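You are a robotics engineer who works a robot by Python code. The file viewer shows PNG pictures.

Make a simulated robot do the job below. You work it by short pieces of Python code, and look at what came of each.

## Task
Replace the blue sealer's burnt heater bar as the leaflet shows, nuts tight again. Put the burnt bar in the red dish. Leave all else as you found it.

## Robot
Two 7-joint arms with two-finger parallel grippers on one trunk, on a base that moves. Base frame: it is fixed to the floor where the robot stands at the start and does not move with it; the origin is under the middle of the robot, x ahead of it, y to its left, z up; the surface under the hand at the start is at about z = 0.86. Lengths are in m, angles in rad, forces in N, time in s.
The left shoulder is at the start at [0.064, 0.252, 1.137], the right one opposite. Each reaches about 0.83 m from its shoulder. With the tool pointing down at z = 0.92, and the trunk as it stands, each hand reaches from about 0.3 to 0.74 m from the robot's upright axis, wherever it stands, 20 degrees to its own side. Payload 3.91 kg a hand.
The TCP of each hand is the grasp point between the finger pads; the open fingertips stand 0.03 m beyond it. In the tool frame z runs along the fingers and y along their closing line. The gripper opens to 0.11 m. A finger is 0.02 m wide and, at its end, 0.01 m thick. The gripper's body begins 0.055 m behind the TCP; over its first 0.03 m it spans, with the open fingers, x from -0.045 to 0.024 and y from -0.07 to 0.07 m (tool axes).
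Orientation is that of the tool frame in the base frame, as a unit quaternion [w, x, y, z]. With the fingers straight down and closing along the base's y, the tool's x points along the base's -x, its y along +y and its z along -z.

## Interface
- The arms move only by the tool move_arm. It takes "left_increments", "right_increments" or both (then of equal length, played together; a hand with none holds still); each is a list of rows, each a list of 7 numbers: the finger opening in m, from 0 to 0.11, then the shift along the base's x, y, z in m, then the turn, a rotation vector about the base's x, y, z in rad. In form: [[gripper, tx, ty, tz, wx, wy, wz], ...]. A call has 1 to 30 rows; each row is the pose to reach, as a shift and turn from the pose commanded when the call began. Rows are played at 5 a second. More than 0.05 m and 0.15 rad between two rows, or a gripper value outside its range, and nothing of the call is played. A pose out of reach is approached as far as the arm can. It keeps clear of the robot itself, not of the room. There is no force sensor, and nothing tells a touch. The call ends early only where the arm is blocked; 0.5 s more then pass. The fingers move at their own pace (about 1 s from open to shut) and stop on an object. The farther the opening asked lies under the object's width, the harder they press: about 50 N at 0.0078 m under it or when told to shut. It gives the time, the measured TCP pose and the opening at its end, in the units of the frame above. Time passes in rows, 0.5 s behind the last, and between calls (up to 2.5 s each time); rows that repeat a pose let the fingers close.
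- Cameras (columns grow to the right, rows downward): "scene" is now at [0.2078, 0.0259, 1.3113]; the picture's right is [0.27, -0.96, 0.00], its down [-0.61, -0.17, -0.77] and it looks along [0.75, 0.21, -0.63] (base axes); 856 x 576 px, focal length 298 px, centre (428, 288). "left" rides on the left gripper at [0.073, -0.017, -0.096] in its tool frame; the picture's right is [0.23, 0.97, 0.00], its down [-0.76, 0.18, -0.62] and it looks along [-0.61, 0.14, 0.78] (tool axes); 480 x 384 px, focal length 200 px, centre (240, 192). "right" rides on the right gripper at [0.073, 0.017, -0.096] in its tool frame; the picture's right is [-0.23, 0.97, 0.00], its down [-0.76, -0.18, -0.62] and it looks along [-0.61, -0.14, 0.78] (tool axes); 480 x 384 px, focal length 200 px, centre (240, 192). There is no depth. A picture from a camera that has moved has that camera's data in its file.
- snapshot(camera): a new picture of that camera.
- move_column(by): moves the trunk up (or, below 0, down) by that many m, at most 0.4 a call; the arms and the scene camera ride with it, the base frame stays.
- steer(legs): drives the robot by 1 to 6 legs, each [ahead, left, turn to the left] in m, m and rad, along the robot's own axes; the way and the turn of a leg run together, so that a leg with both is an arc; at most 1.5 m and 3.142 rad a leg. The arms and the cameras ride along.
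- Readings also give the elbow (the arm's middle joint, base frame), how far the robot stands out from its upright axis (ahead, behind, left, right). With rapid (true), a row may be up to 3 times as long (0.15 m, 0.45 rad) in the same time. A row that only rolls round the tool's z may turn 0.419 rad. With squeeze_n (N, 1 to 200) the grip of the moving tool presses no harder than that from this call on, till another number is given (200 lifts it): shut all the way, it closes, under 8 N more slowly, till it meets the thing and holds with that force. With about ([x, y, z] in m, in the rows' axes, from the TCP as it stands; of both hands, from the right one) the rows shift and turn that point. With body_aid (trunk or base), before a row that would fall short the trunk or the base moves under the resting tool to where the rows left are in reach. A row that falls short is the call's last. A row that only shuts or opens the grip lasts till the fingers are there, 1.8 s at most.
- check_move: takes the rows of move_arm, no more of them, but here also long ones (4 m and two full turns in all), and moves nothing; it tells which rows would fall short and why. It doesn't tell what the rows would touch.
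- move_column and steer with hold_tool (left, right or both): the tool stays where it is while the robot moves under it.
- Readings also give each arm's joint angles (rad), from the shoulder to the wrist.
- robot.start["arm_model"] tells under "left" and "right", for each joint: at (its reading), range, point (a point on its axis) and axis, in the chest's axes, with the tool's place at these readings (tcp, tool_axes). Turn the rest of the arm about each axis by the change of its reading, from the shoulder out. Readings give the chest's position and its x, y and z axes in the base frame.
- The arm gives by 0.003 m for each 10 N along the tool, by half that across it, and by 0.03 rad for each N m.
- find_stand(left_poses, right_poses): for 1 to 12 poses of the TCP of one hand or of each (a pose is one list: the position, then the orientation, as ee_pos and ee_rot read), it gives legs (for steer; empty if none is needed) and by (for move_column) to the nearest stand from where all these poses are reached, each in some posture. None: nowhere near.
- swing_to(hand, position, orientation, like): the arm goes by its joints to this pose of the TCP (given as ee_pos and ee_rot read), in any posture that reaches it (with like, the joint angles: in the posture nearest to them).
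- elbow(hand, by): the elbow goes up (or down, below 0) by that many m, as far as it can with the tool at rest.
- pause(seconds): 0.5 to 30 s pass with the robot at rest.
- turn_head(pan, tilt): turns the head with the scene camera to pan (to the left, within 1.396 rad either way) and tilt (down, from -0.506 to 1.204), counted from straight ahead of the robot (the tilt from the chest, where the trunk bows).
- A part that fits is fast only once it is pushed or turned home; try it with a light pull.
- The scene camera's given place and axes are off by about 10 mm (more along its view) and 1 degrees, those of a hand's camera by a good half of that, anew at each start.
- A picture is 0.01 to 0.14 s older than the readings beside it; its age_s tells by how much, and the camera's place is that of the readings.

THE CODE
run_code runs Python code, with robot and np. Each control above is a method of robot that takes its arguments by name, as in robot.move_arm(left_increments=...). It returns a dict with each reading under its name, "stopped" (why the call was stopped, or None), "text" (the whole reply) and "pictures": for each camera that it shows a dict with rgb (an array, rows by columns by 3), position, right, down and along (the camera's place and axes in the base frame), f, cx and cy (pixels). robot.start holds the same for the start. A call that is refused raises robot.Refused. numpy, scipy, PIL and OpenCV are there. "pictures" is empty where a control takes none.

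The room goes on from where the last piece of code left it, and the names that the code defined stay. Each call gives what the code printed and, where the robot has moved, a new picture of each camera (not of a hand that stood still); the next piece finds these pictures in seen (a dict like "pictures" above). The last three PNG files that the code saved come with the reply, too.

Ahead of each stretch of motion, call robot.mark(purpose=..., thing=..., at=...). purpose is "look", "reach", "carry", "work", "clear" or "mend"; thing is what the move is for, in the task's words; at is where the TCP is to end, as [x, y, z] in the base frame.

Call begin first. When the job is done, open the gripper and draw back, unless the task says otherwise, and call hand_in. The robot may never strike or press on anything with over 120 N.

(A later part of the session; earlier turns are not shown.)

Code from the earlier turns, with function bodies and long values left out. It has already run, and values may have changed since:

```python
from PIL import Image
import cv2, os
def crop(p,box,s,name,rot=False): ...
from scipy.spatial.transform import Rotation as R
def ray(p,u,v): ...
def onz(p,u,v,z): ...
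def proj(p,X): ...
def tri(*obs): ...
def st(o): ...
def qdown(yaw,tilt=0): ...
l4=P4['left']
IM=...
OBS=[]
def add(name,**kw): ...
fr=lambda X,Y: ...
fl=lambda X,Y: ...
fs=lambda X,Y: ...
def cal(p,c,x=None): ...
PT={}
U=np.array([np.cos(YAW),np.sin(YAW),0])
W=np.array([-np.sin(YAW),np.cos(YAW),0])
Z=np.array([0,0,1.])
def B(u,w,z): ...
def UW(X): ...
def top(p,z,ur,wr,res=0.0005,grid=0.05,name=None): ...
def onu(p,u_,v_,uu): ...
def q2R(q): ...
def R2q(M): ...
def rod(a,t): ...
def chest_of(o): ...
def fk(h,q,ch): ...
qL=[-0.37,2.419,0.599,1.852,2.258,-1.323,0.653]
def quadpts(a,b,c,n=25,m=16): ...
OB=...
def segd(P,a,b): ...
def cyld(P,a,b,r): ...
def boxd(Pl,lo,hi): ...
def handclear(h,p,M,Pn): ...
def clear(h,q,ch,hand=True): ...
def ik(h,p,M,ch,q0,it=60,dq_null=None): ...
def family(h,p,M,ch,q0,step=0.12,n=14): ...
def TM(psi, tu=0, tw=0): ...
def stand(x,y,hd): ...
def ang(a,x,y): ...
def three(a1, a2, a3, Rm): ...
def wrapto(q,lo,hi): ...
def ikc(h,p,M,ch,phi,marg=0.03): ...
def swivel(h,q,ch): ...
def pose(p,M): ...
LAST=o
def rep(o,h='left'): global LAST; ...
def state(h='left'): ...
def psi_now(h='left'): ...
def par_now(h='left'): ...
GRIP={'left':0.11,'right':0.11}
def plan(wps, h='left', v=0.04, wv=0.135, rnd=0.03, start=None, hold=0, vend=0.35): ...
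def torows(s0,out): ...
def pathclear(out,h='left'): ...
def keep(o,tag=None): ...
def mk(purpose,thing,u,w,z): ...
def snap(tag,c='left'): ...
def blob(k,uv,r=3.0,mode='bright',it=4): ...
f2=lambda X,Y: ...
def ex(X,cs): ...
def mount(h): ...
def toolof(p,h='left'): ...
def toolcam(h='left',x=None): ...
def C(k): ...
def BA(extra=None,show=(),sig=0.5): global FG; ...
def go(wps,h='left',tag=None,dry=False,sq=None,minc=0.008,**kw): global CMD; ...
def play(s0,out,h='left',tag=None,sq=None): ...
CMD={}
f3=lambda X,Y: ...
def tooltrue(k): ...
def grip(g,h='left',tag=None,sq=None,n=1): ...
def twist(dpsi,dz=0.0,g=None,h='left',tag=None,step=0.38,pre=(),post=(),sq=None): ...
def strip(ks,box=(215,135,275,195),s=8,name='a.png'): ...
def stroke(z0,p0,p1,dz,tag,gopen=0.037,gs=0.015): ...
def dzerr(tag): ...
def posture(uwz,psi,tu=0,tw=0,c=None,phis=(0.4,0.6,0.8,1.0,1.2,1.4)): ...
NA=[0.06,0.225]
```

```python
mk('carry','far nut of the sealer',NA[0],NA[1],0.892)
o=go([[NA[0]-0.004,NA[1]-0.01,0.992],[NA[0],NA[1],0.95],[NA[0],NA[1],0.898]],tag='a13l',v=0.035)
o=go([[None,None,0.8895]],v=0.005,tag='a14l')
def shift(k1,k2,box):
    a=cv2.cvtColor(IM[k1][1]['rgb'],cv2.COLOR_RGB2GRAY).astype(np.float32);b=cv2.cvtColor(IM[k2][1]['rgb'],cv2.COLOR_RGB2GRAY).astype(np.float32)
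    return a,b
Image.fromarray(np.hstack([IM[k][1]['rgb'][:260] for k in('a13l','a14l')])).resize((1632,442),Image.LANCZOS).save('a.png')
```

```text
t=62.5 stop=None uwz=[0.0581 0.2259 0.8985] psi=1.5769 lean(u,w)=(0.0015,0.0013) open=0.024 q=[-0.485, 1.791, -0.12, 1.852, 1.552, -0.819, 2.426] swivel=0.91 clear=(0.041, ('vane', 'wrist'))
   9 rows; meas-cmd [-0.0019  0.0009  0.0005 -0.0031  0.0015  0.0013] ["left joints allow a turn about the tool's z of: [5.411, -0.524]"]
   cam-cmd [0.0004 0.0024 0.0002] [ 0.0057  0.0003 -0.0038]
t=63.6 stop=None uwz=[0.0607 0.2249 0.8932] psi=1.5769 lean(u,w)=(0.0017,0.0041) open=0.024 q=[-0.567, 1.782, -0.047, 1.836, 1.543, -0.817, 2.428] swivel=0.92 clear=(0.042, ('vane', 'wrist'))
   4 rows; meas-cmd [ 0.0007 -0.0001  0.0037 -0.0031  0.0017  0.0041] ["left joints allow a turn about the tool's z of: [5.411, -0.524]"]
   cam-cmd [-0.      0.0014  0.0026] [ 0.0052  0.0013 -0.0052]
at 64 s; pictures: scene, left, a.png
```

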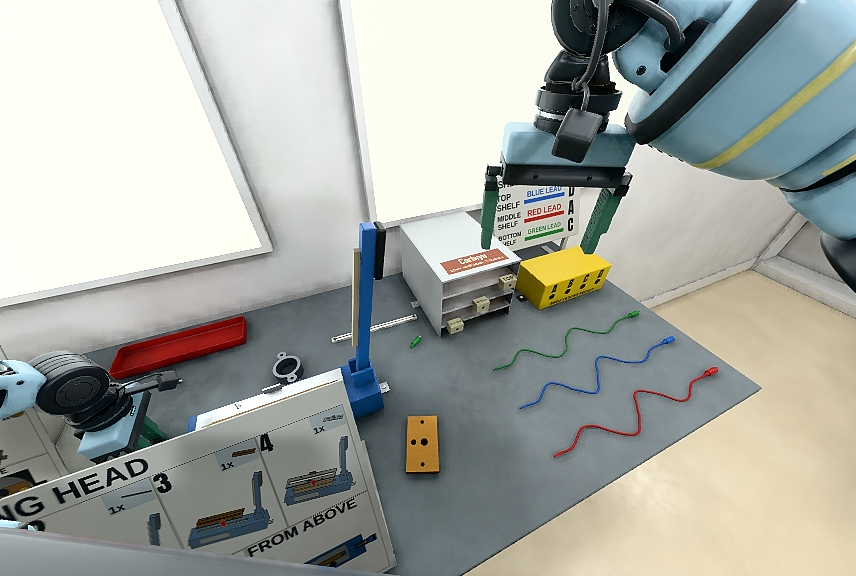

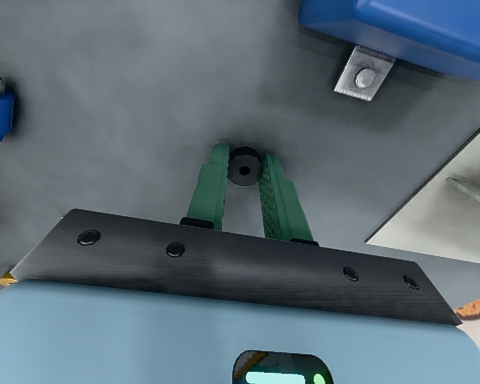

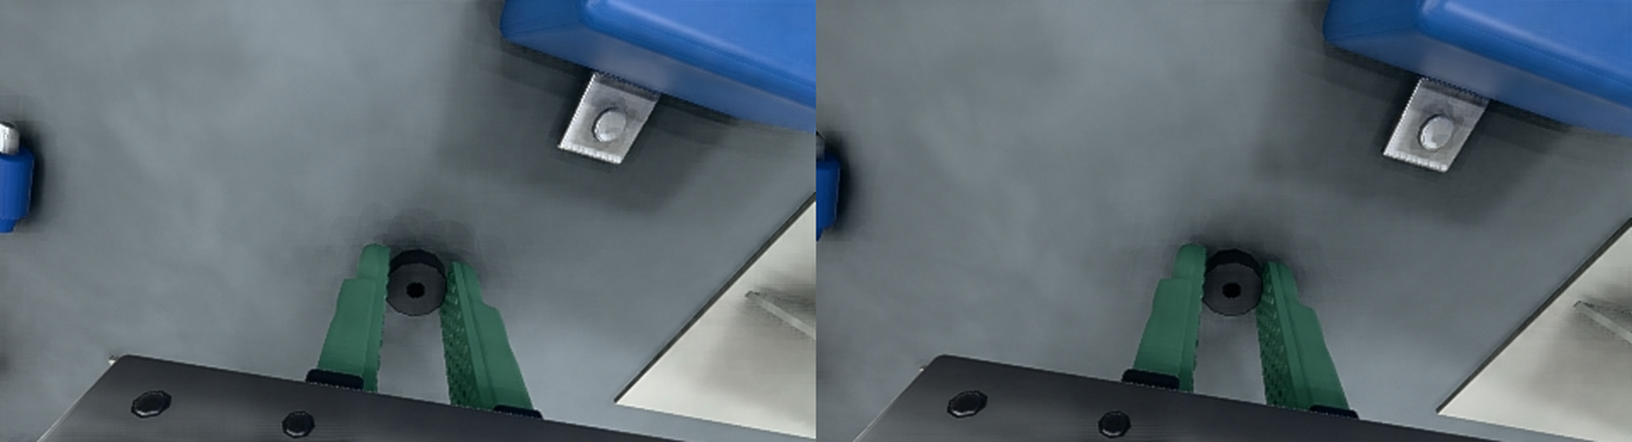

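```python
NAZ=0.8922
keys={'nutA':((.035,.062,.965),-1.57,0),'nutB':((-.0165,-.057,.965),-1.57,0),'nutBhi':((-.0165,-.05,1.05),-1.57,0),'mid':((.009,0,.955),-1.57,0),'NA':((.06,.225,.893),1.57,0),'NB':((.11,-.09,.893),-1.57,0),'frame':((.135,.165,.895),-1.57,0),'cover':((.215,.06,.892),-1.57,0),'dish':((.3,.205,.9),-1.57,0.2),'new':((.18,-.231,.89),-1.57,0),'new2':((.18,-.2,.89),-1.57,0),'newhi':((.16,-.15,1.0),-1.57,0)}
x_,y_,h_=LAST['robot x, y, heading']
for u_,w_,hd in [(-0.47,-0.17,-0.72),(-0.475,-0.17,-0.85),(-0.475,-0.2,-0.8),(-0.49,-0.16,-0.95)]:
    b=B(u_,w_,0);c_=stand(b[0],b[1],hd)
    hp=B(0.02,-0.04,0);loc=R.from_euler('z',-hd).apply(hp-b);st0=UW(R.from_euler('z',h_).apply(loc)+[x_,y_,0])
    print('stand',u_,w_,hd,'shoulder',UW(fk('left',qL,c_)[2][1]),'hand starts',st0)
    for n,(p,psi,tu) in keys.items():
        s=''
        for phi in(0.3,0.6,0.9,1.2,1.5):
            f=sorted([q for q in ikc('left',B(*p),TM(psi,tu),c_,phi) if q[5]<0 and q[1]>1.5],key=lambda q:-q[1])
            s+=' | '+(f"{clear('left',f[0],c_,False)[0]:.3f} {np.round(f[0],1).tolist()}" if f and phi in(0.9,) else f"{clear('left',f[0],c_,False)[0]:.3f}" if f else '  -  ')
        print('  ',n.ljust(6),s)
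```

```text
stand -0.47 -0.17 -0.72 shoulder [-0.2756 -0.0096  1.2601] hand starts [-0.0396  0.1943  0.    ]
   nutA    | 0.114 | 0.098 | 0.082 [0.8, 2.1, -1.4, 2.2, 1.5, -0.8, -0.5] | 0.060 | 0.006
   nutB    | 0.068 | 0.068 | 0.068 [0.1, 1.9, -0.6, 2.4, 1.3, -0.9, 0.1] | 0.054 | 0.029
   nutBhi  |   -   |   -   |   -   |   -   |   -  
   mid     | 0.091 | 0.089 | 0.071 [0.5, 1.9, -1.1, 2.3, 1.3, -0.8, -0.1] | 0.056 | 0.012
   NA      | 0.065 | 0.065 | 0.033 [1.4, 2.1, -2.1, 1.8, 1.6, -0.8, 2.0] | -0.009 | -0.054
   NB      | 0.062 | 0.075 | 0.075 [-0.8, 1.9, 0.2, 1.9, 1.5, -0.8, -0.2] |   -   |   -  
   frame   | 0.082 | 0.071 | 0.063 [1.2, 1.9, -1.8, 1.6, 1.7, -0.8, -1.0] | 0.037 | -0.020
   cover   | 0.094 | 0.086 | 0.070 [-0.3, 1.7, -0.3, 1.4, 1.8, -0.9, -1.0] |   -   |   -  
   dish    | 0.061 | 0.048 | 0.036 [0.1, 1.6, -0.7, 0.9, 2.1, -0.8, -1.5] |   -   |   -  
   new     |   -   |   -   |   -   |   -   |   -  
   new2    | 0.040 |   -   |   -   |   -   |   -  
   newhi   | 0.061 | 0.071 | 0.081 [-0.6, 2.1, 0.2, 1.7, 1.9, -1.0, -0.4] | 0.083 |   -  
stand -0.475 -0.17 -0.85 shoulder [-0.2614 -0.0362  1.2601] hand starts [-0.0771  0.2475  0.    ]
   nutA    | 0.113 | 0.096 | 0.079 [1.1, 2.2, -1.7, 2.3, 1.5, -0.8, -0.5] | 0.054 | 0.001
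   nutB    | 0.068 | 0.068 | 0.068 [0.6, 2.0, -1.2, 2.5, 1.2, -0.9, 0.1] | 0.050 | 0.025
   nutBhi  |   -   |   -   |   -   |   -   |   -  
   mid     | 0.091 | 0.087 | 0.068 [0.9, 2.1, -1.6, 2.4, 1.3, -0.8, -0.2] | 0.051 | 0.002
   NA      | 0.065 | 0.062 | 0.030 [1.4, 2.3, -2.1, 1.8, 1.6, -0.8, 1.9] | -0.012 |   -  
   NB      | 0.063 | 0.075 | 0.075 [-0.1, 1.8, -0.6, 1.9, 1.5, -0.8, -0.2] | 0.054 |   -  
   frame   | 0.084 | 0.074 | 0.066 [1.4, 2.1, -2.0, 1.7, 1.7, -0.8, -1.1] | 0.033 | -0.024
   cover   | 0.093 | 0.087 | 0.072 [1.1, 1.8, -1.7, 1.5, 1.8, -0.9, -1.0] | 0.045 | 0.006
   dish    |   -   | 0.052 | 0.040 [1.8, 1.8, -2.4, 0.9, 2.1, -0.8, -1.6] | 0.031 | 0.007
   new     | 0.032 | 0.054 |   -   |   -   |   -  
   new2    | 0.047 | 0.065 |   -   |   -   |   -  
   newhi   | 0.063 | 0.072 | 0.082 [-0.2, 2.0, -0.2, 1.8, 1.9, -0.9, -0.4] | 0.083 | 0.052
stand -0.475 -0.2 -0.8 shoulder [-0.2684 -0.0557  1.2601] hand starts [-0.073   0.2555  0.    ]
   nutA    | 0.109 | 0.092 | 0.075 [1.1, 2.2, -1.7, 2.2, 1.5, -0.8, -0.6] | 0.048 | -0.001
   nutB    | 0.068 | 0.068 | 0.064 [0.7, 2.0, -1.3, 2.5, 1.3, -0.9, 0.0] | 0.044 | 0.017
   nutBhi  |   -   |   -   |   -   |   -   |   -  
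   mid     | 0.091 | 0.082 | 0.063 [1.0, 2.1, -1.6, 2.3, 1.3, -0.8, -0.3] | 0.044 | -0.005
   NA      | 0.065 | 0.058 | 0.026 [1.5, 2.3, -2.1, 1.7, 1.7, -0.8, 1.9] | -0.015 | -0.058
   NB      | 0.061 | 0.075 | 0.075 [-0.1, 1.8, -0.6, 1.9, 1.5, -0.8, -0.3] | 0.054 |   -  
   frame   | 0.088 | 0.078 | 0.071 [1.4, 2.0, -2.0, 1.6, 1.7, -0.8, -1.2] | 0.028 | -0.029
   cover   | 0.093 | 0.086 | 0.070 [1.0, 1.7, -1.6, 1.4, 1.8, -0.9, -1.1] | 0.042 | 0.003
   dish    |   -   | 0.053 |   -   |   -   |   -  
   new     | 0.028 | 0.050 |   -   |   -   |   -  
   new2    | 0.043 | 0.061 |   -   |   -   |   -  
   newhi   | 0.060 | 0.069 | 0.078 [-0.3, 2.0, -0.2, 1.8, 1.9, -0.9, -0.4] | 0.084 | 0.051
stand -0.49 -0.16 -0.95 shoulder [-0.2641 -0.0482  1.2601] hand starts [-0.0958  0.2832  0.    ]
   nutA    | 0.111 | 0.094 | 0.077 [1.2, 2.3, -1.8, 2.2, 1.5, -0.8, -0.6] | 0.050 | -0.000
   nutB    | 0.068 | 0.068 | 0.067 [0.9, 2.1, -1.5, 2.5, 1.3, -0.9, 0.1] | 0.047 | 0.022
   nutBhi  |   -   |   -   |   -   |   -   |   -  
   mid     | 0.091 | 0.084 | 0.065 [1.1, 2.2, -1.7, 2.4, 1.3, -0.8, -0.2] | 0.047 | -0.002
   NA      | 0.065 | 0.060 | 0.027 [1.5, 2.4, -2.2, 1.7, 1.6, -0.8, 1.9] |   -   |   -  
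   NB      | 0.062 | 0.075 | 0.075 [0.6, 1.8, -1.2, 1.9, 1.5, -0.8, -0.3] | 0.054 | 0.010
   frame   | 0.087 | 0.076 | 0.069 [1.4, 2.2, -2.1, 1.6, 1.7, -0.8, -1.1] | 0.030 | -0.027
   cover   | 0.093 | 0.086 | 0.071 [1.3, 1.9, -1.9, 1.4, 1.8, -0.9, -1.0] | 0.044 | 0.004
   dish    |   -   | 0.055 | 0.045 [1.8, 1.9, -2.4, 0.8, 2.1, -0.8, -1.6] | 0.028 | 0.007
   new     | 0.031 | 0.052 | 0.061 [-1.1, 1.9, 0.5, 1.5, 1.8, -0.9, -0.4] |   -   |   -  
   new2    | 0.046 | 0.063 | 0.069 [-1.0, 1.8, 0.4, 1.5, 1.8, -0.8, -0.4] |   -   |   -  
   newhi   | 0.061 | 0.071 | 0.080 [0.1, 1.9, -0.5, 1.8, 1.9, -0.9, -0.4] | 0.083 | 0.052
at 64 s; pictures: none, as the robot has not moved
```

```python
OBs={k:v for k,v in OB.items()}
def armclear(q,c):
    p,M,ps,axs=fk('left',q,c);e=(ps[4]-ps[5]);e/=np.linalg.norm(e);el=ps[5]+e*0.30
    return min((segd(OBA,ps[1],ps[3])-0.07).min(),cyld(OBA,ps[5]+e*0.07,el,0.07).min())
OBA=np.vstack([OB['leaf'][OB['leaf'][:,2]>1.08][::2],OB['lever'][OB['lever'][:,2]>1.1][::2],OB['vane'][OB['vane'][:,2]>1.08][::2]])
def okset(c,p,psi,tu):
    s=''
    for phi in np.arange(0.3,1.45,0.15):
        f=[q for q in ikc('left',B(*p),TM(psi,tu),c,phi,0.04) if q[5]<0 and q[1]>1.55]
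        s+='.' if not f else ('#' if armclear(f[0],c)>0.03 else 'x')
    return s
keys={'nutBhi':((-.0165,-.057,1.0),-1.57,0),'midhi':((.009,0,1.02),-1.57,0),'NA':((.06,.225,.893),0,0),'NB':((.11,.0,.893),-1.57,0),'frame':((.135,.165,.895),-1.57,0),'cover':((.215,.06,.892),-1.57,0),'dish':((.3,.205,.9),-1.57,0.15),'new17':((.18,-.17,.89),-1.57,0),'new20':((.18,-.2,.89),-1.57,0),'new23':((.18,-.23,.89),-1.57,0)}
print(' '*50,[k.ljust(5) for k in keys])
print('now'.ljust(48),[okset(chest_of(LAST),*v) for v in keys.values()])
for u_,w_,hd in [(-0.46,-0.13,-0.6),(-0.48,-0.15,-0.75),(-0.48,-0.11,-0.85),(-0.5,-0.15,-0.9),(-0.51,-0.12,-1.0),(-0.52,-0.15,-1.0),(-0.53,-0.1,-1.15),(-0.46,-0.05,-1.0)]:
    b=B(u_,w_,0);c_=stand(b[0],b[1],hd)
    print(str((u_,w_,hd)).ljust(22),UW(fk('left',qL,c_)[2][1]),[okset(c_,*v) for v in keys.values()])
```

```text
['nutBhi', 'midhi', 'NA   ', 'NB   ', 'frame', 'cover', 'dish ', 'new17', 'new20', 'new23']
now                                              ['....##..', '...####.', '#######.', '..#.....', '#####...', '........', '........', '........', '........', '........']
(-0.46, -0.13, -0.6)   [-0.2862  0.0525  1.2601] ['.#######', '.#######', '#####xxx', '######..', '#######x', '####....', '........', '........', '........', '........']
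(-0.48, -0.15, -0.75)  [-0.2809  0.0045  1.2601] ['########', '########', '#####xxx', '#######.', '#######x', '######..', '##......', '###.....', '#.......', '........']
(-0.48, -0.11, -0.85)  [-0.2664  0.0238  1.2601] ['########', '########', '#####xxx', '########', '#######x', '#######.', '####xx..', '###.....', '##......', '........']
(-0.5, -0.15, -0.9)    [-0.28   -0.027   1.2601] ['########', '########', '####xxxx', '#######x', '#######x', '#######x', '.#......', '#####...', '####....', 'x##.....']
(-0.51, -0.12, -1.0)   [-0.2788 -0.0196  1.2601] ['########', '########', '#####x..', '#######x', '#######x', '#######x', '.#####xx', '#####...', '#####...', 'x###....']
(-0.52, -0.15, -1.0)   [-0.2888 -0.0496  1.2601] ['########', '########', '####xx..', '#######x', '######xx', '#######x', '........', '######..', '#####...', 'xx##....']
(-0.53, -0.1, -1.15)   [-0.2864 -0.0353  1.2601] ['########', '########', '####....', '#######x', '######xx', '#######x', '.....xxx', '######..', '######..', 'x####...']
(-0.46, -0.05, -1.0)   [-0.2288  0.0504  1.2601] ['........', '........', '######..', '########', '#######x', '########', '###xxxxx', '#####...', '####....', '###.....']
at 64 s; pictures: none, as the robot has not moved
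```

```python
mk('clear','far nut of the sealer',0.025,0.255,1.12)
s0=CMD['left'].copy();x=s0.copy();x[2]=NAZ;y=x.copy();y[6]=0.04
wps=[[None,None,0.96,None,0,0,0.042],[0.06,0.225,1.02,0.6],[0.025,0.255,1.12,-1.0]]
GRIP['left']=0.04;_,out=plan(wps,start=y,wv=0.145);GRIP['left']=0.015
print(pathclear(out),len(out))
o=play(s0,[x,y],tag='a15l')
o=play(y,out,tag='a16l')
def ride(bu,bw,hd,n=12):
    x_,y_,h_=LAST['robot x, y, heading'];b=B(bu,bw,0);th=hd-h_;D=b[:2]-np.array([x_,y_]);leg=R.from_euler('z',-(h_+th/2)).as_matrix()[:2,:2]@D/np.sinc(th/2/np.pi)
    for s in np.linspace(0,1,n):
        xy=np.array([x_,y_])+R.from_euler('z',h_+th*s/2).as_matrix()[:2,:2]@leg*s*np.sinc(th*s/2/np.pi);c=stand(*xy,h_+th*s)
        print(round(s,2),UW([*xy,0])[:2],UW(fk('left',LAST['left_joint angles'],c)[0]),clear('left',LAST['left_joint angles'],c),clear('right',LAST['right_joint angles'],c))
    return [float(leg[0]),float(leg[1]),float(th)]
leg=ride(-0.505,-0.118,-1.0);print(leg)
```

```text
(0.043, 'vane', 'body', array([ 0.044,  0.239,  1.067, -0.154])) 21
t=64.4 stop=None uwz=[0.0589 0.2257 0.8915] psi=1.5855 lean(u,w)=(0.0006,0.0085) open=0.0401 q=[-0.55, 1.78, -0.065, 1.841, 1.538, -0.817, 2.44] swivel=0.92 clear=(0.041, ('vane', 'wrist'))
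   2 rows; meas-cmd [-0.0011  0.0007 -0.0007  0.0055  0.0006  0.0085] ["left joints allow a turn about the tool's z of: [5.411, -0.524]"]
   cam-cmd [ 0.0001  0.0014 -0.0015] [0.0056 0.0003 0.0041]
t=69.1 stop=None uwz=[0.025  0.2544 1.121 ] psi=-0.9992 lean(u,w)=(0.0012,-0.0055) open=0.041 q=[0.586, 2.142, -0.719, 2.075, 1.955, -1.18, -0.391] swivel=1.05 clear=(0.08, ('vane', 'body'))
   21 rows; meas-cmd [ 0.     -0.0006  0.001   0.0008  0.0012 -0.0055] ["left joints allow a turn about the tool's z of: [2.618, -3.84]"]
   cam-cmd [ 0.0012  0.0014 -0.0016] [-0.0047 -0.0047  0.0032]
0.0 [-0.4508 -0.102 ] [0.0218 0.2555 1.122 ] (0.084, ('vane', 'body')) (0.15, ('lever', 'body'))
0.09 [-0.4552 -0.1049] [0.0376 0.2243 1.122 ] (0.086, ('vane', 'body')) (0.177, ('lever', 'body'))
0.18 [-0.4597 -0.1075] [0.0515 0.1923 1.122 ] (0.095, ('vane', 'body')) (0.205, ('lever', 'body'))
0.27 [-0.4644 -0.1098] [0.0635 0.1595 1.122 ] (0.118, ('vane', 'body')) (0.233, ('lever', 'body'))
0.36 [-0.4692 -0.1119] [0.0736 0.126  1.122 ] (0.13, ('leaf', 'body')) (0.262, ('lever', 'body'))
0.45 [-0.4741 -0.1137] [0.0817 0.0921 1.122 ] (0.138, ('leaf', 'body')) (0.29, ('lever', 'body'))
0.55 [-0.4791 -0.1151] [0.0878 0.0577 1.122 ] (0.139, ('leaf', 'upper')) (0.318, ('lever', 'body'))
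0.64 [-0.4842 -0.1163] [0.0918 0.023  1.122 ] (0.135, ('leaf', 'upper')) (0.345, ('lever', 'body'))
0.73 [-0.4894 -0.1172] [ 0.0938 -0.0119  1.122 ] (0.111, ('lever', 'body')) (0.372, ('lever', 'body'))
0.82 [-0.4946 -0.1178] [ 0.0938 -0.0468  1.122 ] (0.081, ('lever', 'body')) (0.399, ('lever', 'body'))
0.91 [-0.4998 -0.118 ] [ 0.0917 -0.0817  1.122 ] (0.05, ('lever', 'body')) (0.426, ('lever', 'body'))
1.0 [-0.505 -0.118] [ 0.0876 -0.1164  1.122 ] (0.02, ('lever', 'body')) (0.452, ('lever', 'body'))
[-0.025625121769460673, -0.05147963485910225, -0.645]
at 69 s; pictures: scene, left
```

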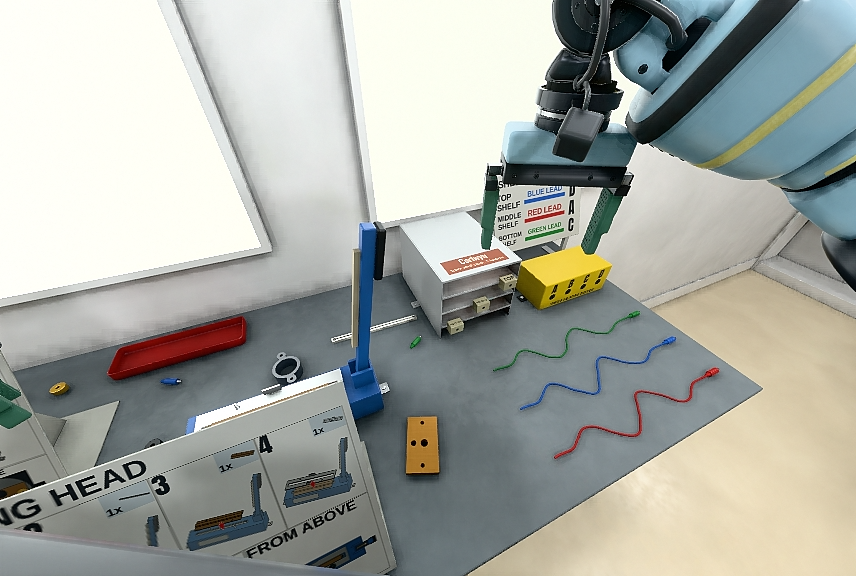

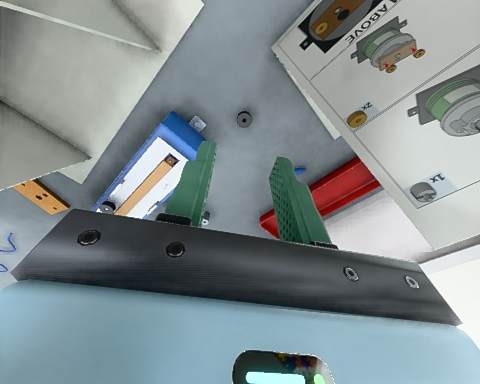

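```python
leg=ride(-0.503,-0.093,-1.0,4)
mk('reach','near nut of the sealer',0.09,-0.09,1.12)
o=robot.steer(legs=[leg]);rep(o);print(o['robot x, y, heading'],UW([*o['robot x, y, heading'][:2],0]),o['text'][-120:])
o2=robot.turn_head(pan=1.25,tilt=0.8);rep(o2)
p=snap('b1l');p=snap('b1s','scene')
c=chest_of(LAST);print([ (k,okset(c,*v)) for k,v in keys.items()])
print({n:np.round(proj(C('b1l'),PT[n]),1).tolist() for n in('studA','studB','pinL','pinR','ringear','nbL','nbR','fFR')})
crop(IM['b1l'][1],(100,0,400,250),4.5,'a.png')
```

```text
0.0 [-0.4508 -0.102 ] [0.0218 0.2555 1.122 ] (0.084, ('vane', 'body')) (0.15, ('lever', 'body'))
0.33 [-0.4687 -0.1028] [0.0693 0.1457 1.122 ] (0.126, ('leaf', 'body')) (0.247, ('lever', 'body'))
0.67 [-0.4864 -0.0998] [0.0923 0.0282 1.122 ] (0.134, ('leaf', 'upper')) (0.345, ('lever', 'body'))
1.0 [-0.503 -0.093] [ 0.0896 -0.0914  1.122 ] (0.044, ('lever', 'body')) (0.437, ('lever', 'body'))
t=71.5 stop=None uwz=[ 0.0909 -0.0903  1.121 ] psi=-1.6383 lean(u,w)=(-0.0006,-0.0056) open=0.041 q=[0.585, 2.142, -0.719, 2.075, 1.955, -1.18, -0.389] swivel=1.05 clear=(0.045, ('lever', 'body'))
[0.1687, 0.0148, -1.003] [-0.5008 -0.0904  0.    ] st axes: [[0.5353, -0.8353, -0.1252], [0.842, 0.5395, 0.0002], [0.0674, -0.1055, 0.9921]]
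head pan, tilt: [0.101, 0.723]
t=73.3 stop=None uwz=[ 0.0912 -0.0904  1.1208] psi=-1.6383 lean(u,w)=(-0.0006,-0.0056) open=0.041 q=[0.585, 2.142, -0.719, 2.075, 1.955, -1.18, -0.389] swivel=1.05 clear=(0.045, ('lever', 'body'))
[('nutBhi', '########'), ('midhi', '########'), ('NA', '#####x..'), ('NB', '########'), ('frame', '#######x'), ('cover', '#######x'), ('dish', '#####xxx'), ('new17', '#####...'), ('new20', '####....'), ('new23', 'x##.....')]
{'studA': [201.9, -110.4], 'studB': [151.7, 57.7], 'pinL': [171.0, -226.5], 'pinR': [177.9, 102.4], 'ringear': [251.5, 38.3], 'nbL': [290.3, 122.6], 'nbR': [259.7, 209.0], 'fFR': [204.3, 121.7]}
at 73 s; pictures: scene, right, left, a.png
```

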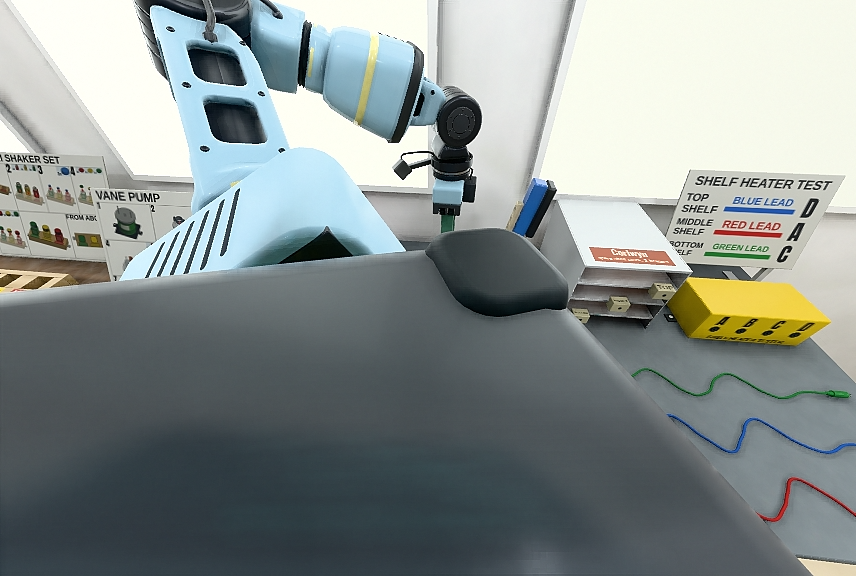

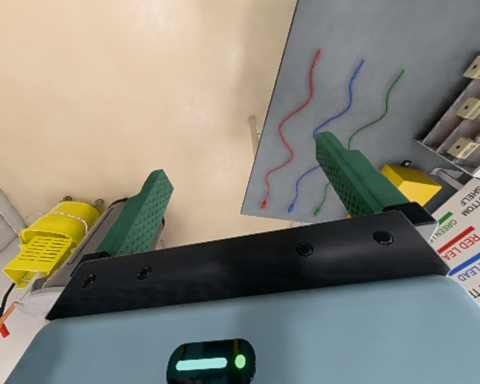

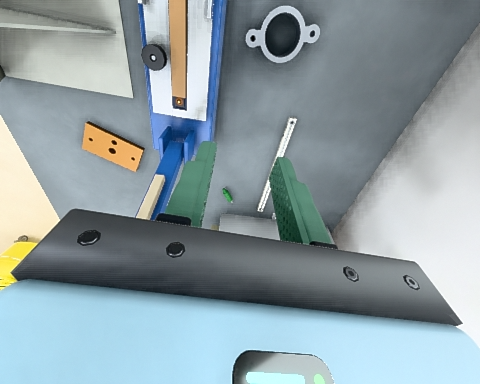

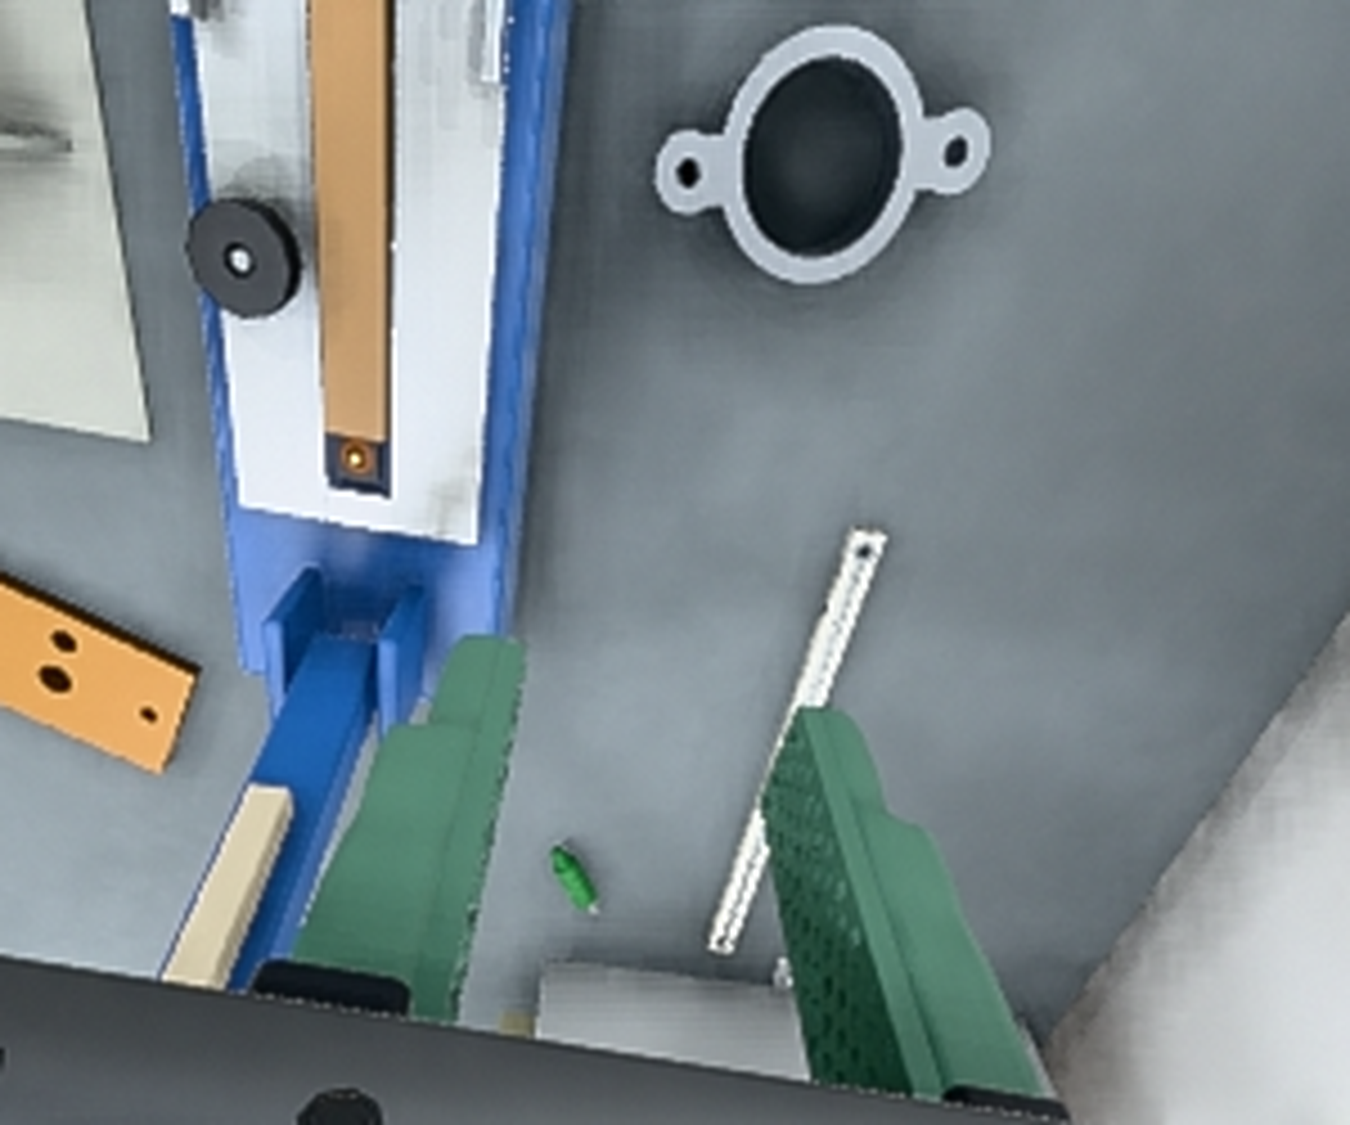

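```python
add('studB',b1l=blob('b1l',f3(240,260),4.5));add('pinR',b1l=f3(355,458));add('ringear',b1l=blob('b1l',f3(688,172),4,'dark'));add('nbL',b1l=blob('b1l',f3(864,551),2.2,'dark'))
add('fFR',b1l=f3(476,544));add('fNR',b1l=f3(241,507));add('footFR',b1l=f3(149,441));add('orange',b1l=f3(55,678));add('nbR',b1l=f3(723,941))
BA(ex,['studB','pinR','nbL','nbR','fFR'])
print('pad',[tri((C('b1l'),*f3(*a)),(C('sc4'),*fs(*b_)))[0] for a,b_ in(((250,786),(1045,305)),)], UW(tri((C('b1l'),*f3(250,786)),(C('sc4'),*fs(1044,308)))[0]))
k='a1s';im=np.ascontiguousarray(IM[k][1]['rgb'].copy());s=6;box=(100,220,320,370)
big=np.array(Image.fromarray(im).crop(box).resize(((box[2]-box[0])*s,(box[3]-box[1])*s),Image.LANCZOS));t,Mt=tooltrue('a1l');c=cal(IM[k][1],'scene')
def circ(Xl,rad):
    X=t+Mt@np.array(Xl);d=X-c['position'];d/=np.linalg.norm(d);e1=np.cross(d,Z);e1/=np.linalg.norm(e1);e2=np.cross(d,e1)
    pts=(proj(c,np.array([X+rad*(np.cos(a)*e1+np.sin(a)*e2) for a in np.linspace(0,6.28,40)]))-box[:2])*s;cv2.polylines(big,[pts.astype(np.int32)],True,(255,0,0),1)
circ([0.081,-0.019,-0.106],0.033);circ([0,0,-0.19],0.04);circ([-0.05,0,-0.105],0.02);circ([0,0,-0.12],0.048)
Image.fromarray(big).save('a.png')
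Bn=UW(PT['studB'])
for psi in np.arange(-4.6,1.7,0.2): print(round(psi,1),pathclear([[Bn[0],Bn[1],0.968,psi,0,0,0]])[:3],end='; ')
posture((Bn[0],Bn[1],0.966),-3.7)
```

```text
left [-0.002   0.0021  0.0023  0.0043 -0.0069 -0.0028] FG [0.0098 0.0306 0.0011] cost 49.3
studB [-0.0161 -0.0575  0.9445] sd [0.0006 0.0005 0.002 ] [('r4', [0.1, 0.0]), ('l4', [-0.1, 0.0]), ('a2l', [0.2, 0.1]), ('r5', [-0.0, -0.2]), ('a3l', [0.1, -0.0]), ('a5l', [-0.1, -0.1]), ('a1l', [-0.0, 0.4]), ('b1l', [-0.1, -0.2])]
pinR [ 0.0084 -0.1042  0.9331] sd [0.0007 0.0008 0.0021] [('r4', [0.1, 0.1]), ('l4', [0.2, -0.1]), ('a2l', [-0.3, -0.1]), ('b1l', [0.1, 0.2])]
nbL [ 0.1845 -0.1264  0.8677] sd [0.0016 0.0011 0.0031] [('r4', [0.1, 0.4]), ('l4', [0.2, 0.1]), ('sc4', [0.1, 0.0]), ('b1l', [-0.3, -0.0])]
nbR [ 0.177  -0.3361  0.8674] sd [0.0021 0.0018 0.0032] [('sc4', [0.0, -0.1]), ('r2', [-0.0, -0.1]), ('sc2', [0.1, -0.1]), ('b1l', [-0.1, -0.2])]
fFR [ 0.0443 -0.1251  0.9304] sd [0.0008 0.0009 0.0021] [('r4', [0.2, 0.1]), ('l4', [0.4, 0.0]), ('sc4', [-0.2, -0.3]), ('a2l', [-0.5, 0.1]), ('b1l', [-0.2, 0.4])]
pad [array([0.6797, 0.0233, 1.0324])] [ 0.0056 -0.156   1.0315]
-4.6 (-0.011, 'lever', 'cam'); -4.4 (-0.003, 'lever', 'cam'); -4.2 (0.012, 'lever', 'cam'); -4.0 (0.028, 'lever', 'cam'); -3.8 (0.044, 'lever', 'cam'); -3.6 (0.032, 'lever', 'body'); -3.4 (0.022, 'lever', 'body'); -3.2 (0.024, 'lever', 'body'); -3.0 (0.026, 'lever', 'body'); -2.8 (0.024, 'lever', 'body'); -2.6 (0.018, 'lever', 'body'); -2.4 (0.012, 'lever', 'body'); -2.2 (0.017, 'lever', 'body'); -2.0 (0.027, 'lever', 'body'); -1.8 (0.039, 'lever', 'body'); -1.6 (0.048, 'lever', 'body'); -1.4 (0.051, 'lever', 'wrist'); -1.2 (0.044, 'leaf', 'cam'); -1.0 (0.033, 'leaf', 'cam'); -0.8 (0.024, 'leaf', 'cam'); -0.6 (0.018, 'leaf', 'cam');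 -0.4 (0.013, 'lever', 'body'); -0.2 (0.012, 'leaf', 'cam'); 0.0 (0.014, 'leaf', 'cam'); 0.2 (0.019, 'leaf', 'cam'); 0.4 (0.023, 'lever', 'body'); 0.6 (0.024, 'lever', 'body'); 0.8 (0.029, 'lever', 'body'); 1.0 (0.014, 'lever', 'cam'); 1.2 (-0.002, 'lever', 'cam'); 1.4 (-0.013, 'lever', 'cam'); 1.6 (-0.013, 'lever', 'cam');    0.4 (array([-0.14,  2.26, -0.75,  2.43,  1.24, -0.39, -1.67]), (0.038, ('lever', 'body')))
   0.6 (array([ 0.08,  2.14, -0.84,  2.43,  1.3 , -0.58, -1.8 ]), (0.038, ('lever', 'body')))
   0.8 (array([ 0.37,  2.03, -1.01,  2.43,  1.31, -0.76, -1.88]), (0.038, ('lever', 'body')))
   1.0 (array([ 0.78,  1.95, -1.3 ,  2.43,  1.3 , -0.95, -1.95]), (0.038, ('lever', 'body')))
   1.2 (array([ 1.27,  1.94, -1.68,  2.43,  1.28, -1.13, -2.01]), (0.038, ('lever', 'body')))
   1.4 (array([ 1.73,  1.99, -2.01,  2.43,  1.24, -1.32, -2.07]), (0.038, ('lever', 'body')))
at 73 s; pictures: a.png
```

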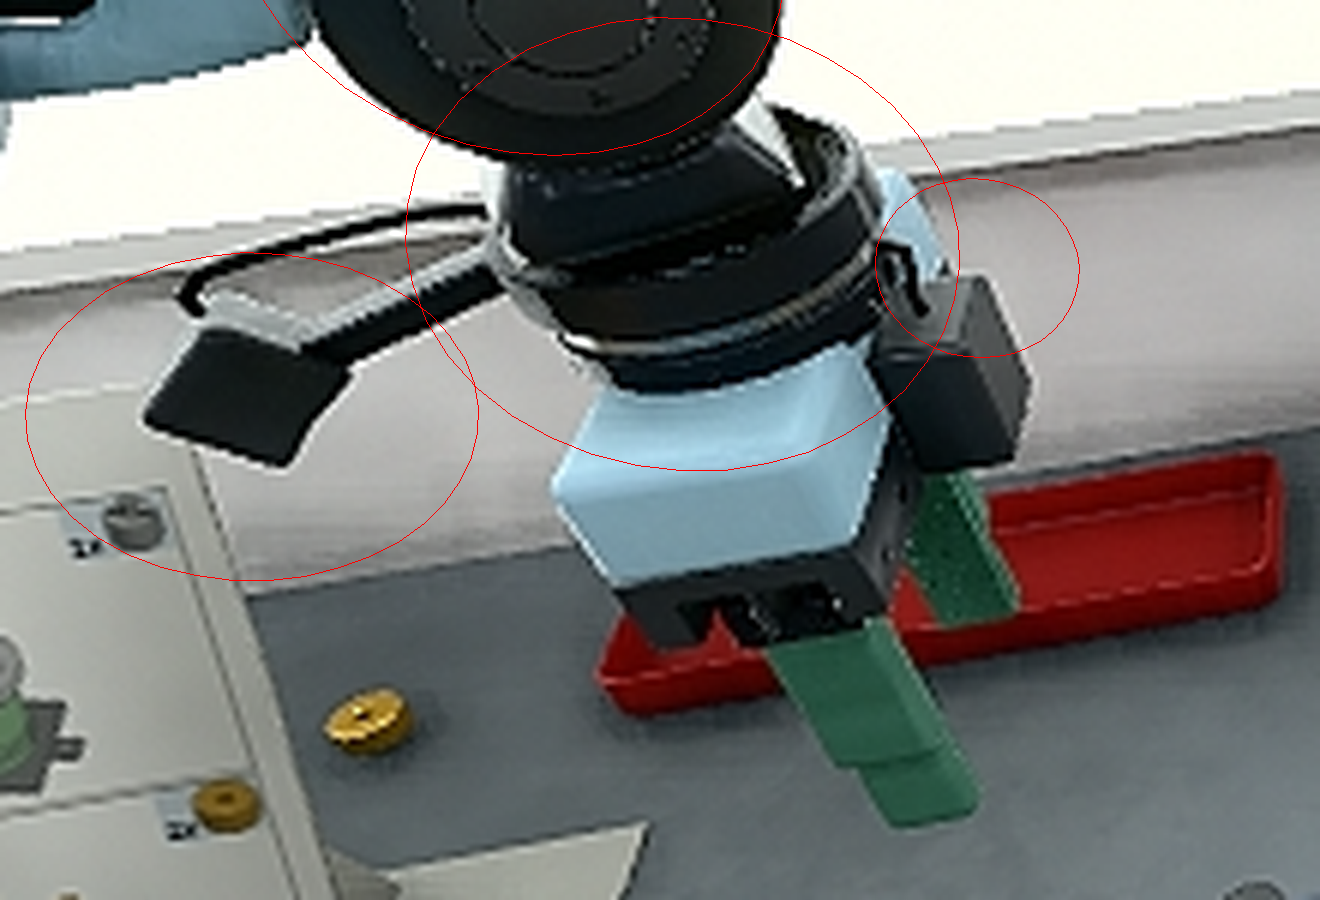

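```python
def handclear(h,p,M,Pn):
    Pl=(Pn-p)@M;sy=-1 if h=='left' else 1
    return {'body':min(boxd(Pl,[-0.026,-0.07,-0.1],[0.026,0.07,-0.055]).min(),boxd(Pl,[-0.048,-0.03,-0.11],[0,0.03,-0.055]).min()),
      'cam':(np.linalg.norm(Pl-[0.080,sy*0.018,-0.107],axis=1)-0.026).min(),
      'wrist':(segd(Pl,np.array([0,0,-0.1]),np.array([0,0,-0.19]))-0.048).min()}
OB['lever']=np.vstack([OB['lever'],quadpts((0.002,-0.154,1.03),(0.016,-0.154,1.03),(0.002,-0.16,1.06),3,4)])
t,Mt=tooltrue('b1l');m=par_now();print(UW(t),m,R.from_matrix(Mt@TM(*m[3:6]).T).as_rotvec())
CMD['left']=np.r_[(UW(t)+m[:3])/2,-1.0-(1.003-0.355)+0.004,0,-0.002,0.042]
print(CMD['left'])
mk('reach','near nut of the sealer',Bn[0],Bn[1],0.965)
wps=[[0.02,-0.045,1.03,-3.0],[Bn[0],Bn[1],0.992,-4.08,0,0]]
go(wps,dry=True,wv=0.145)
o=go(wps,tag='b2l',wv=0.145)
print({n:np.round(proj(C('b2l'),PT[n]),1).tolist() for n in('studA','studB','pinL','pinR')})
crop(IM['b2l'][1],(100,0,400,250),4.5,'a.png')
```

```text
[ 0.0932 -0.0904  1.1199] [ 0.0912 -0.0904  1.1208 -1.6383 -0.0006 -0.0056  0.041 ] [-0.0008  0.002   0.0012]
[ 0.0922 -0.0904  1.1204 -1.644   0.     -0.002   0.042 ]
19 rows (0.031, 'lever', 'body', array([ 0.003, -0.051,  1.012, -3.52 ])) every row is in reach
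t=77.6 stop=None uwz=[-0.015  -0.0567  0.9923] psi=2.2059 lean(u,w)=(-0.0014,0.0055) open=0.041 q=[0.611, 2.046, -1.114, 2.454, 1.407, -0.895, -2.351] swivel=0.92 clear=(0.032, ('lever', 'cam'))
   19 rows; meas-cmd [ 0.0011  0.0008  0.0003  0.0028 -0.0014  0.0055] ["left joints allow a turn about the tool's z of: [0.698, -5.411]"]
   cam-cmd [ 0.0011  0.0018 -0.0012] [0.0052 0.0035 0.0037]
{'studA': [108.2, 189.8], 'studB': [246.9, 151.1], 'pinL': [114.7, 218.1], 'pinR': [277.5, 76.6]}
at 78 s; pictures: scene, left, a.png
```

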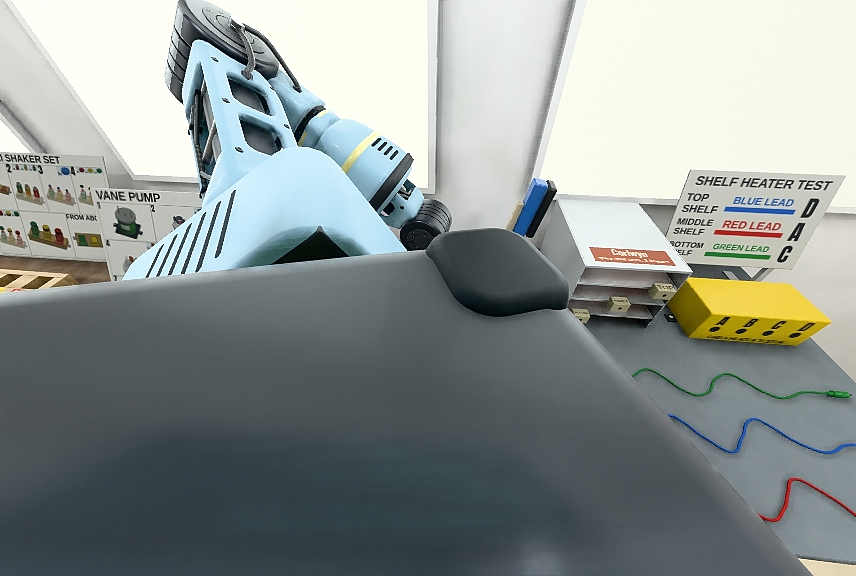

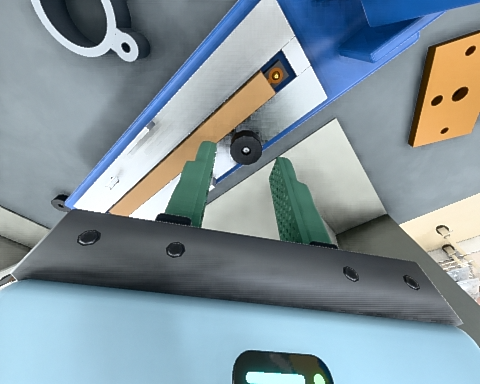

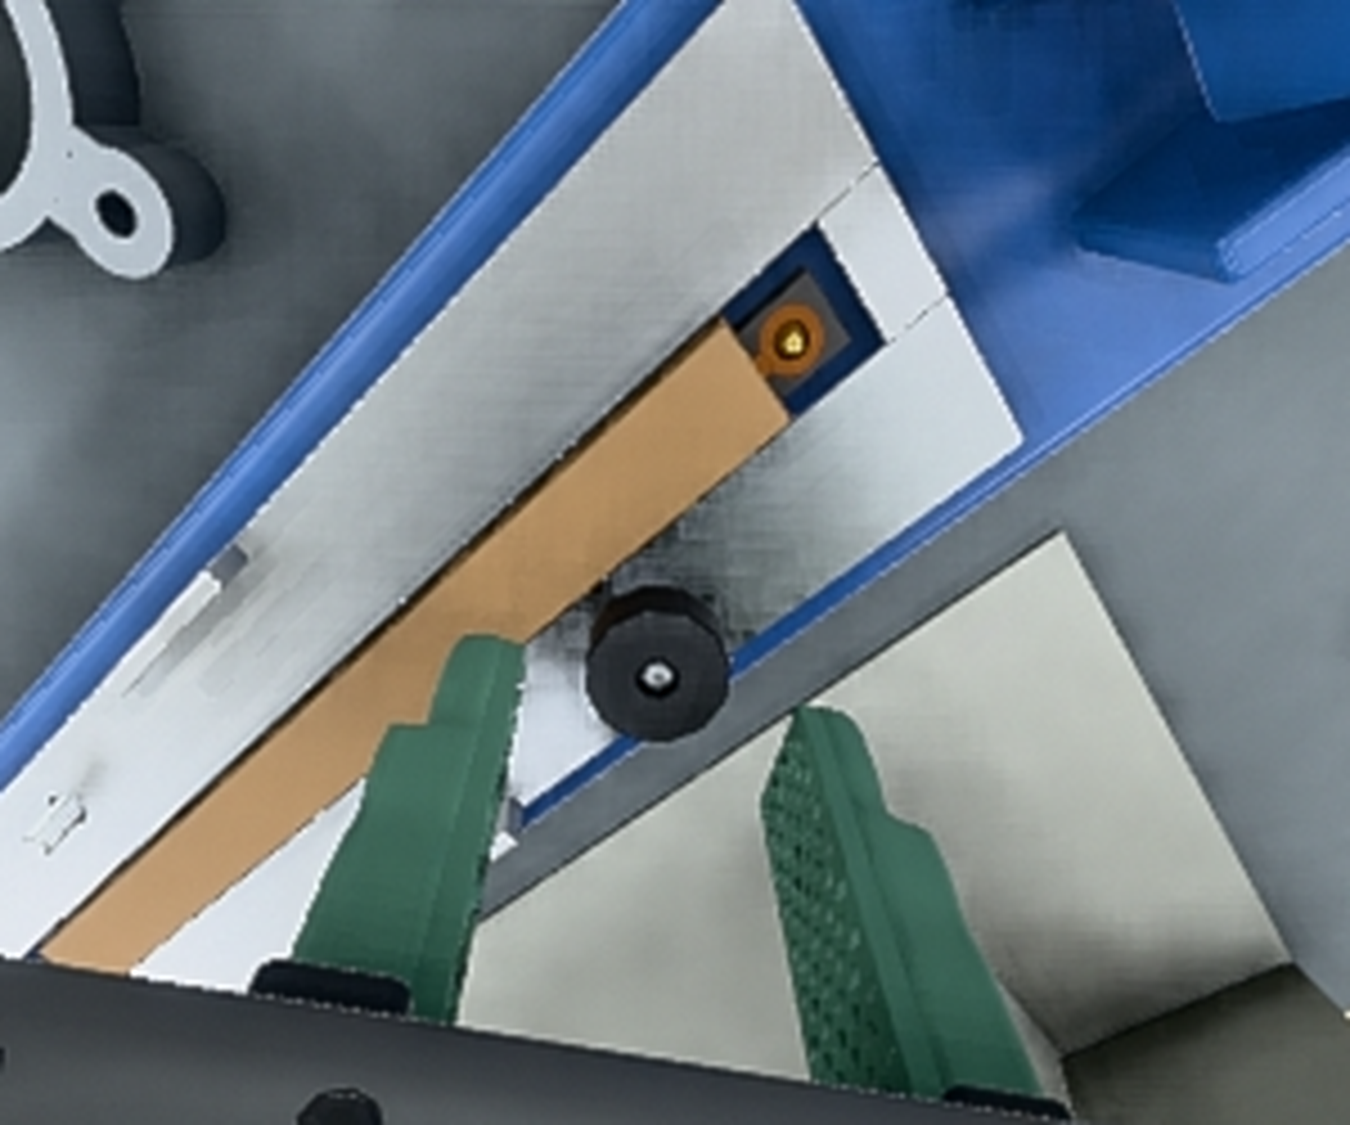

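```python
add('studB',b2l=blob('b2l',f3(657,675),5));add('pinR',b2l=f3(793,343));add('fNR',b2l=f3(1023,439));add('footFR',b2l=f3(1061,531));add('ringear',b2l=blob('b2l',f3(116,212),7,'dark'));add('orange',b2l=blob('b2l',(460,94),10,'dark'))
BA(ex,['studB','pinR'])
print(proj(toolcam(),[0,0,0.0212]))
t,Mt=tooltrue('b2l');off=UW(t)-CMD['left'][:3];lean=np.array([Mt[:,2]@U,Mt[:,2]@W]);print('true-cmd',off,lean)
Bn=UW(PT['studB']);tg=Bn-off;tg[:2]-=lean*0.025;tg[2]=0.9655-off[2];print(tg);ZB0=tg[2]
o=go([[tg[0],tg[1],tg[2],None,None,None,0.04]],v=0.015,tag='b3l');print(blob('b3l',(245,168.5),5.5))
mk('work','near nut of the sealer',*tg)
o=twist(4.95,0.0012,g=0.015,pre=[0.015],tag='b4l');print(blob('b4l',(244.4,168),5.5))
strip(['b3l','b4l'])
```

```text
left [-0.0022  0.0019  0.0021  0.003  -0.006  -0.0024] FG [0.0098 0.0306 0.0011] cost 51.5
studB [-0.0158 -0.0575  0.9446] sd [0.0005 0.0005 0.002 ] [('r4', [0.1, 0.0]), ('l4', [-0.2, 0.0]), ('a2l', [0.2, 0.1]), ('r5', [0.0, -0.2]), ('a3l', [0.0, -0.1]), ('a5l', [-0.1, -0.1]), ('a1l', [-0.0, 0.4]), ('b1l', [-0.2, -0.1]), ('b2l', [-0.0, 0.1])]
pinR [ 0.0085 -0.1038  0.9334] sd [0.0006 0.0006 0.0021] [('r4', [0.2, -0.0]), ('l4', [0.2, -0.2]), ('a2l', [-0.3, -0.2]), ('b1l', [-0.1, -0.0]), ('b2l', [0.0, -0.2])]
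[244.4496 168.7596]
true-cmd [ 0.0005  0.0017 -0.0008] [-0.0039  0.006 ]
[-0.0162 -0.0594  0.9663]
t=78.8 stop=None uwz=[-0.0172 -0.0579  0.9659] psi=2.2059 lean(u,w)=(-0.0041,0.0048) open=0.041 q=[0.616, 1.976, -1.171, 2.429, 1.311, -0.887, -2.297] swivel=0.93 clear=(0.028, ('lever', 'cam'))
   4 rows; meas-cmd [-0.001   0.0015 -0.0004  0.0028 -0.0041  0.0048] ["left joints allow a turn about the tool's z of: [0.698, -5.236]"]
   cam-cmd [ 0.0007  0.0019 -0.0011] [0.0052 0.0046 0.0051]
(np.float64(244.13), np.float64(168.14))
t=83.0 stop=None uwz=[-0.0161 -0.0581  0.966 ] psi=0.8813 lean(u,w)=(0.0056,0.0022) open=0.024 q=[0.983, 1.932, -1.452, 2.428, 1.283, -1.037, 2.62] swivel=1.09 clear=(0.03, ('lever', 'body'))
   16 rows; meas-cmd [ 0.0001  0.0012 -0.0015  0.0113  0.0056  0.0022] ["left joints allow a turn about the tool's z of: [5.76, -0.349]"]
   cam-cmd [ 0.0002  0.0028 -0.0019] [ 0.0063 -0.0084  0.0116]
(np.float64(244.62), np.float64(167.53))
at 83 s; pictures: scene, left, a.png
```

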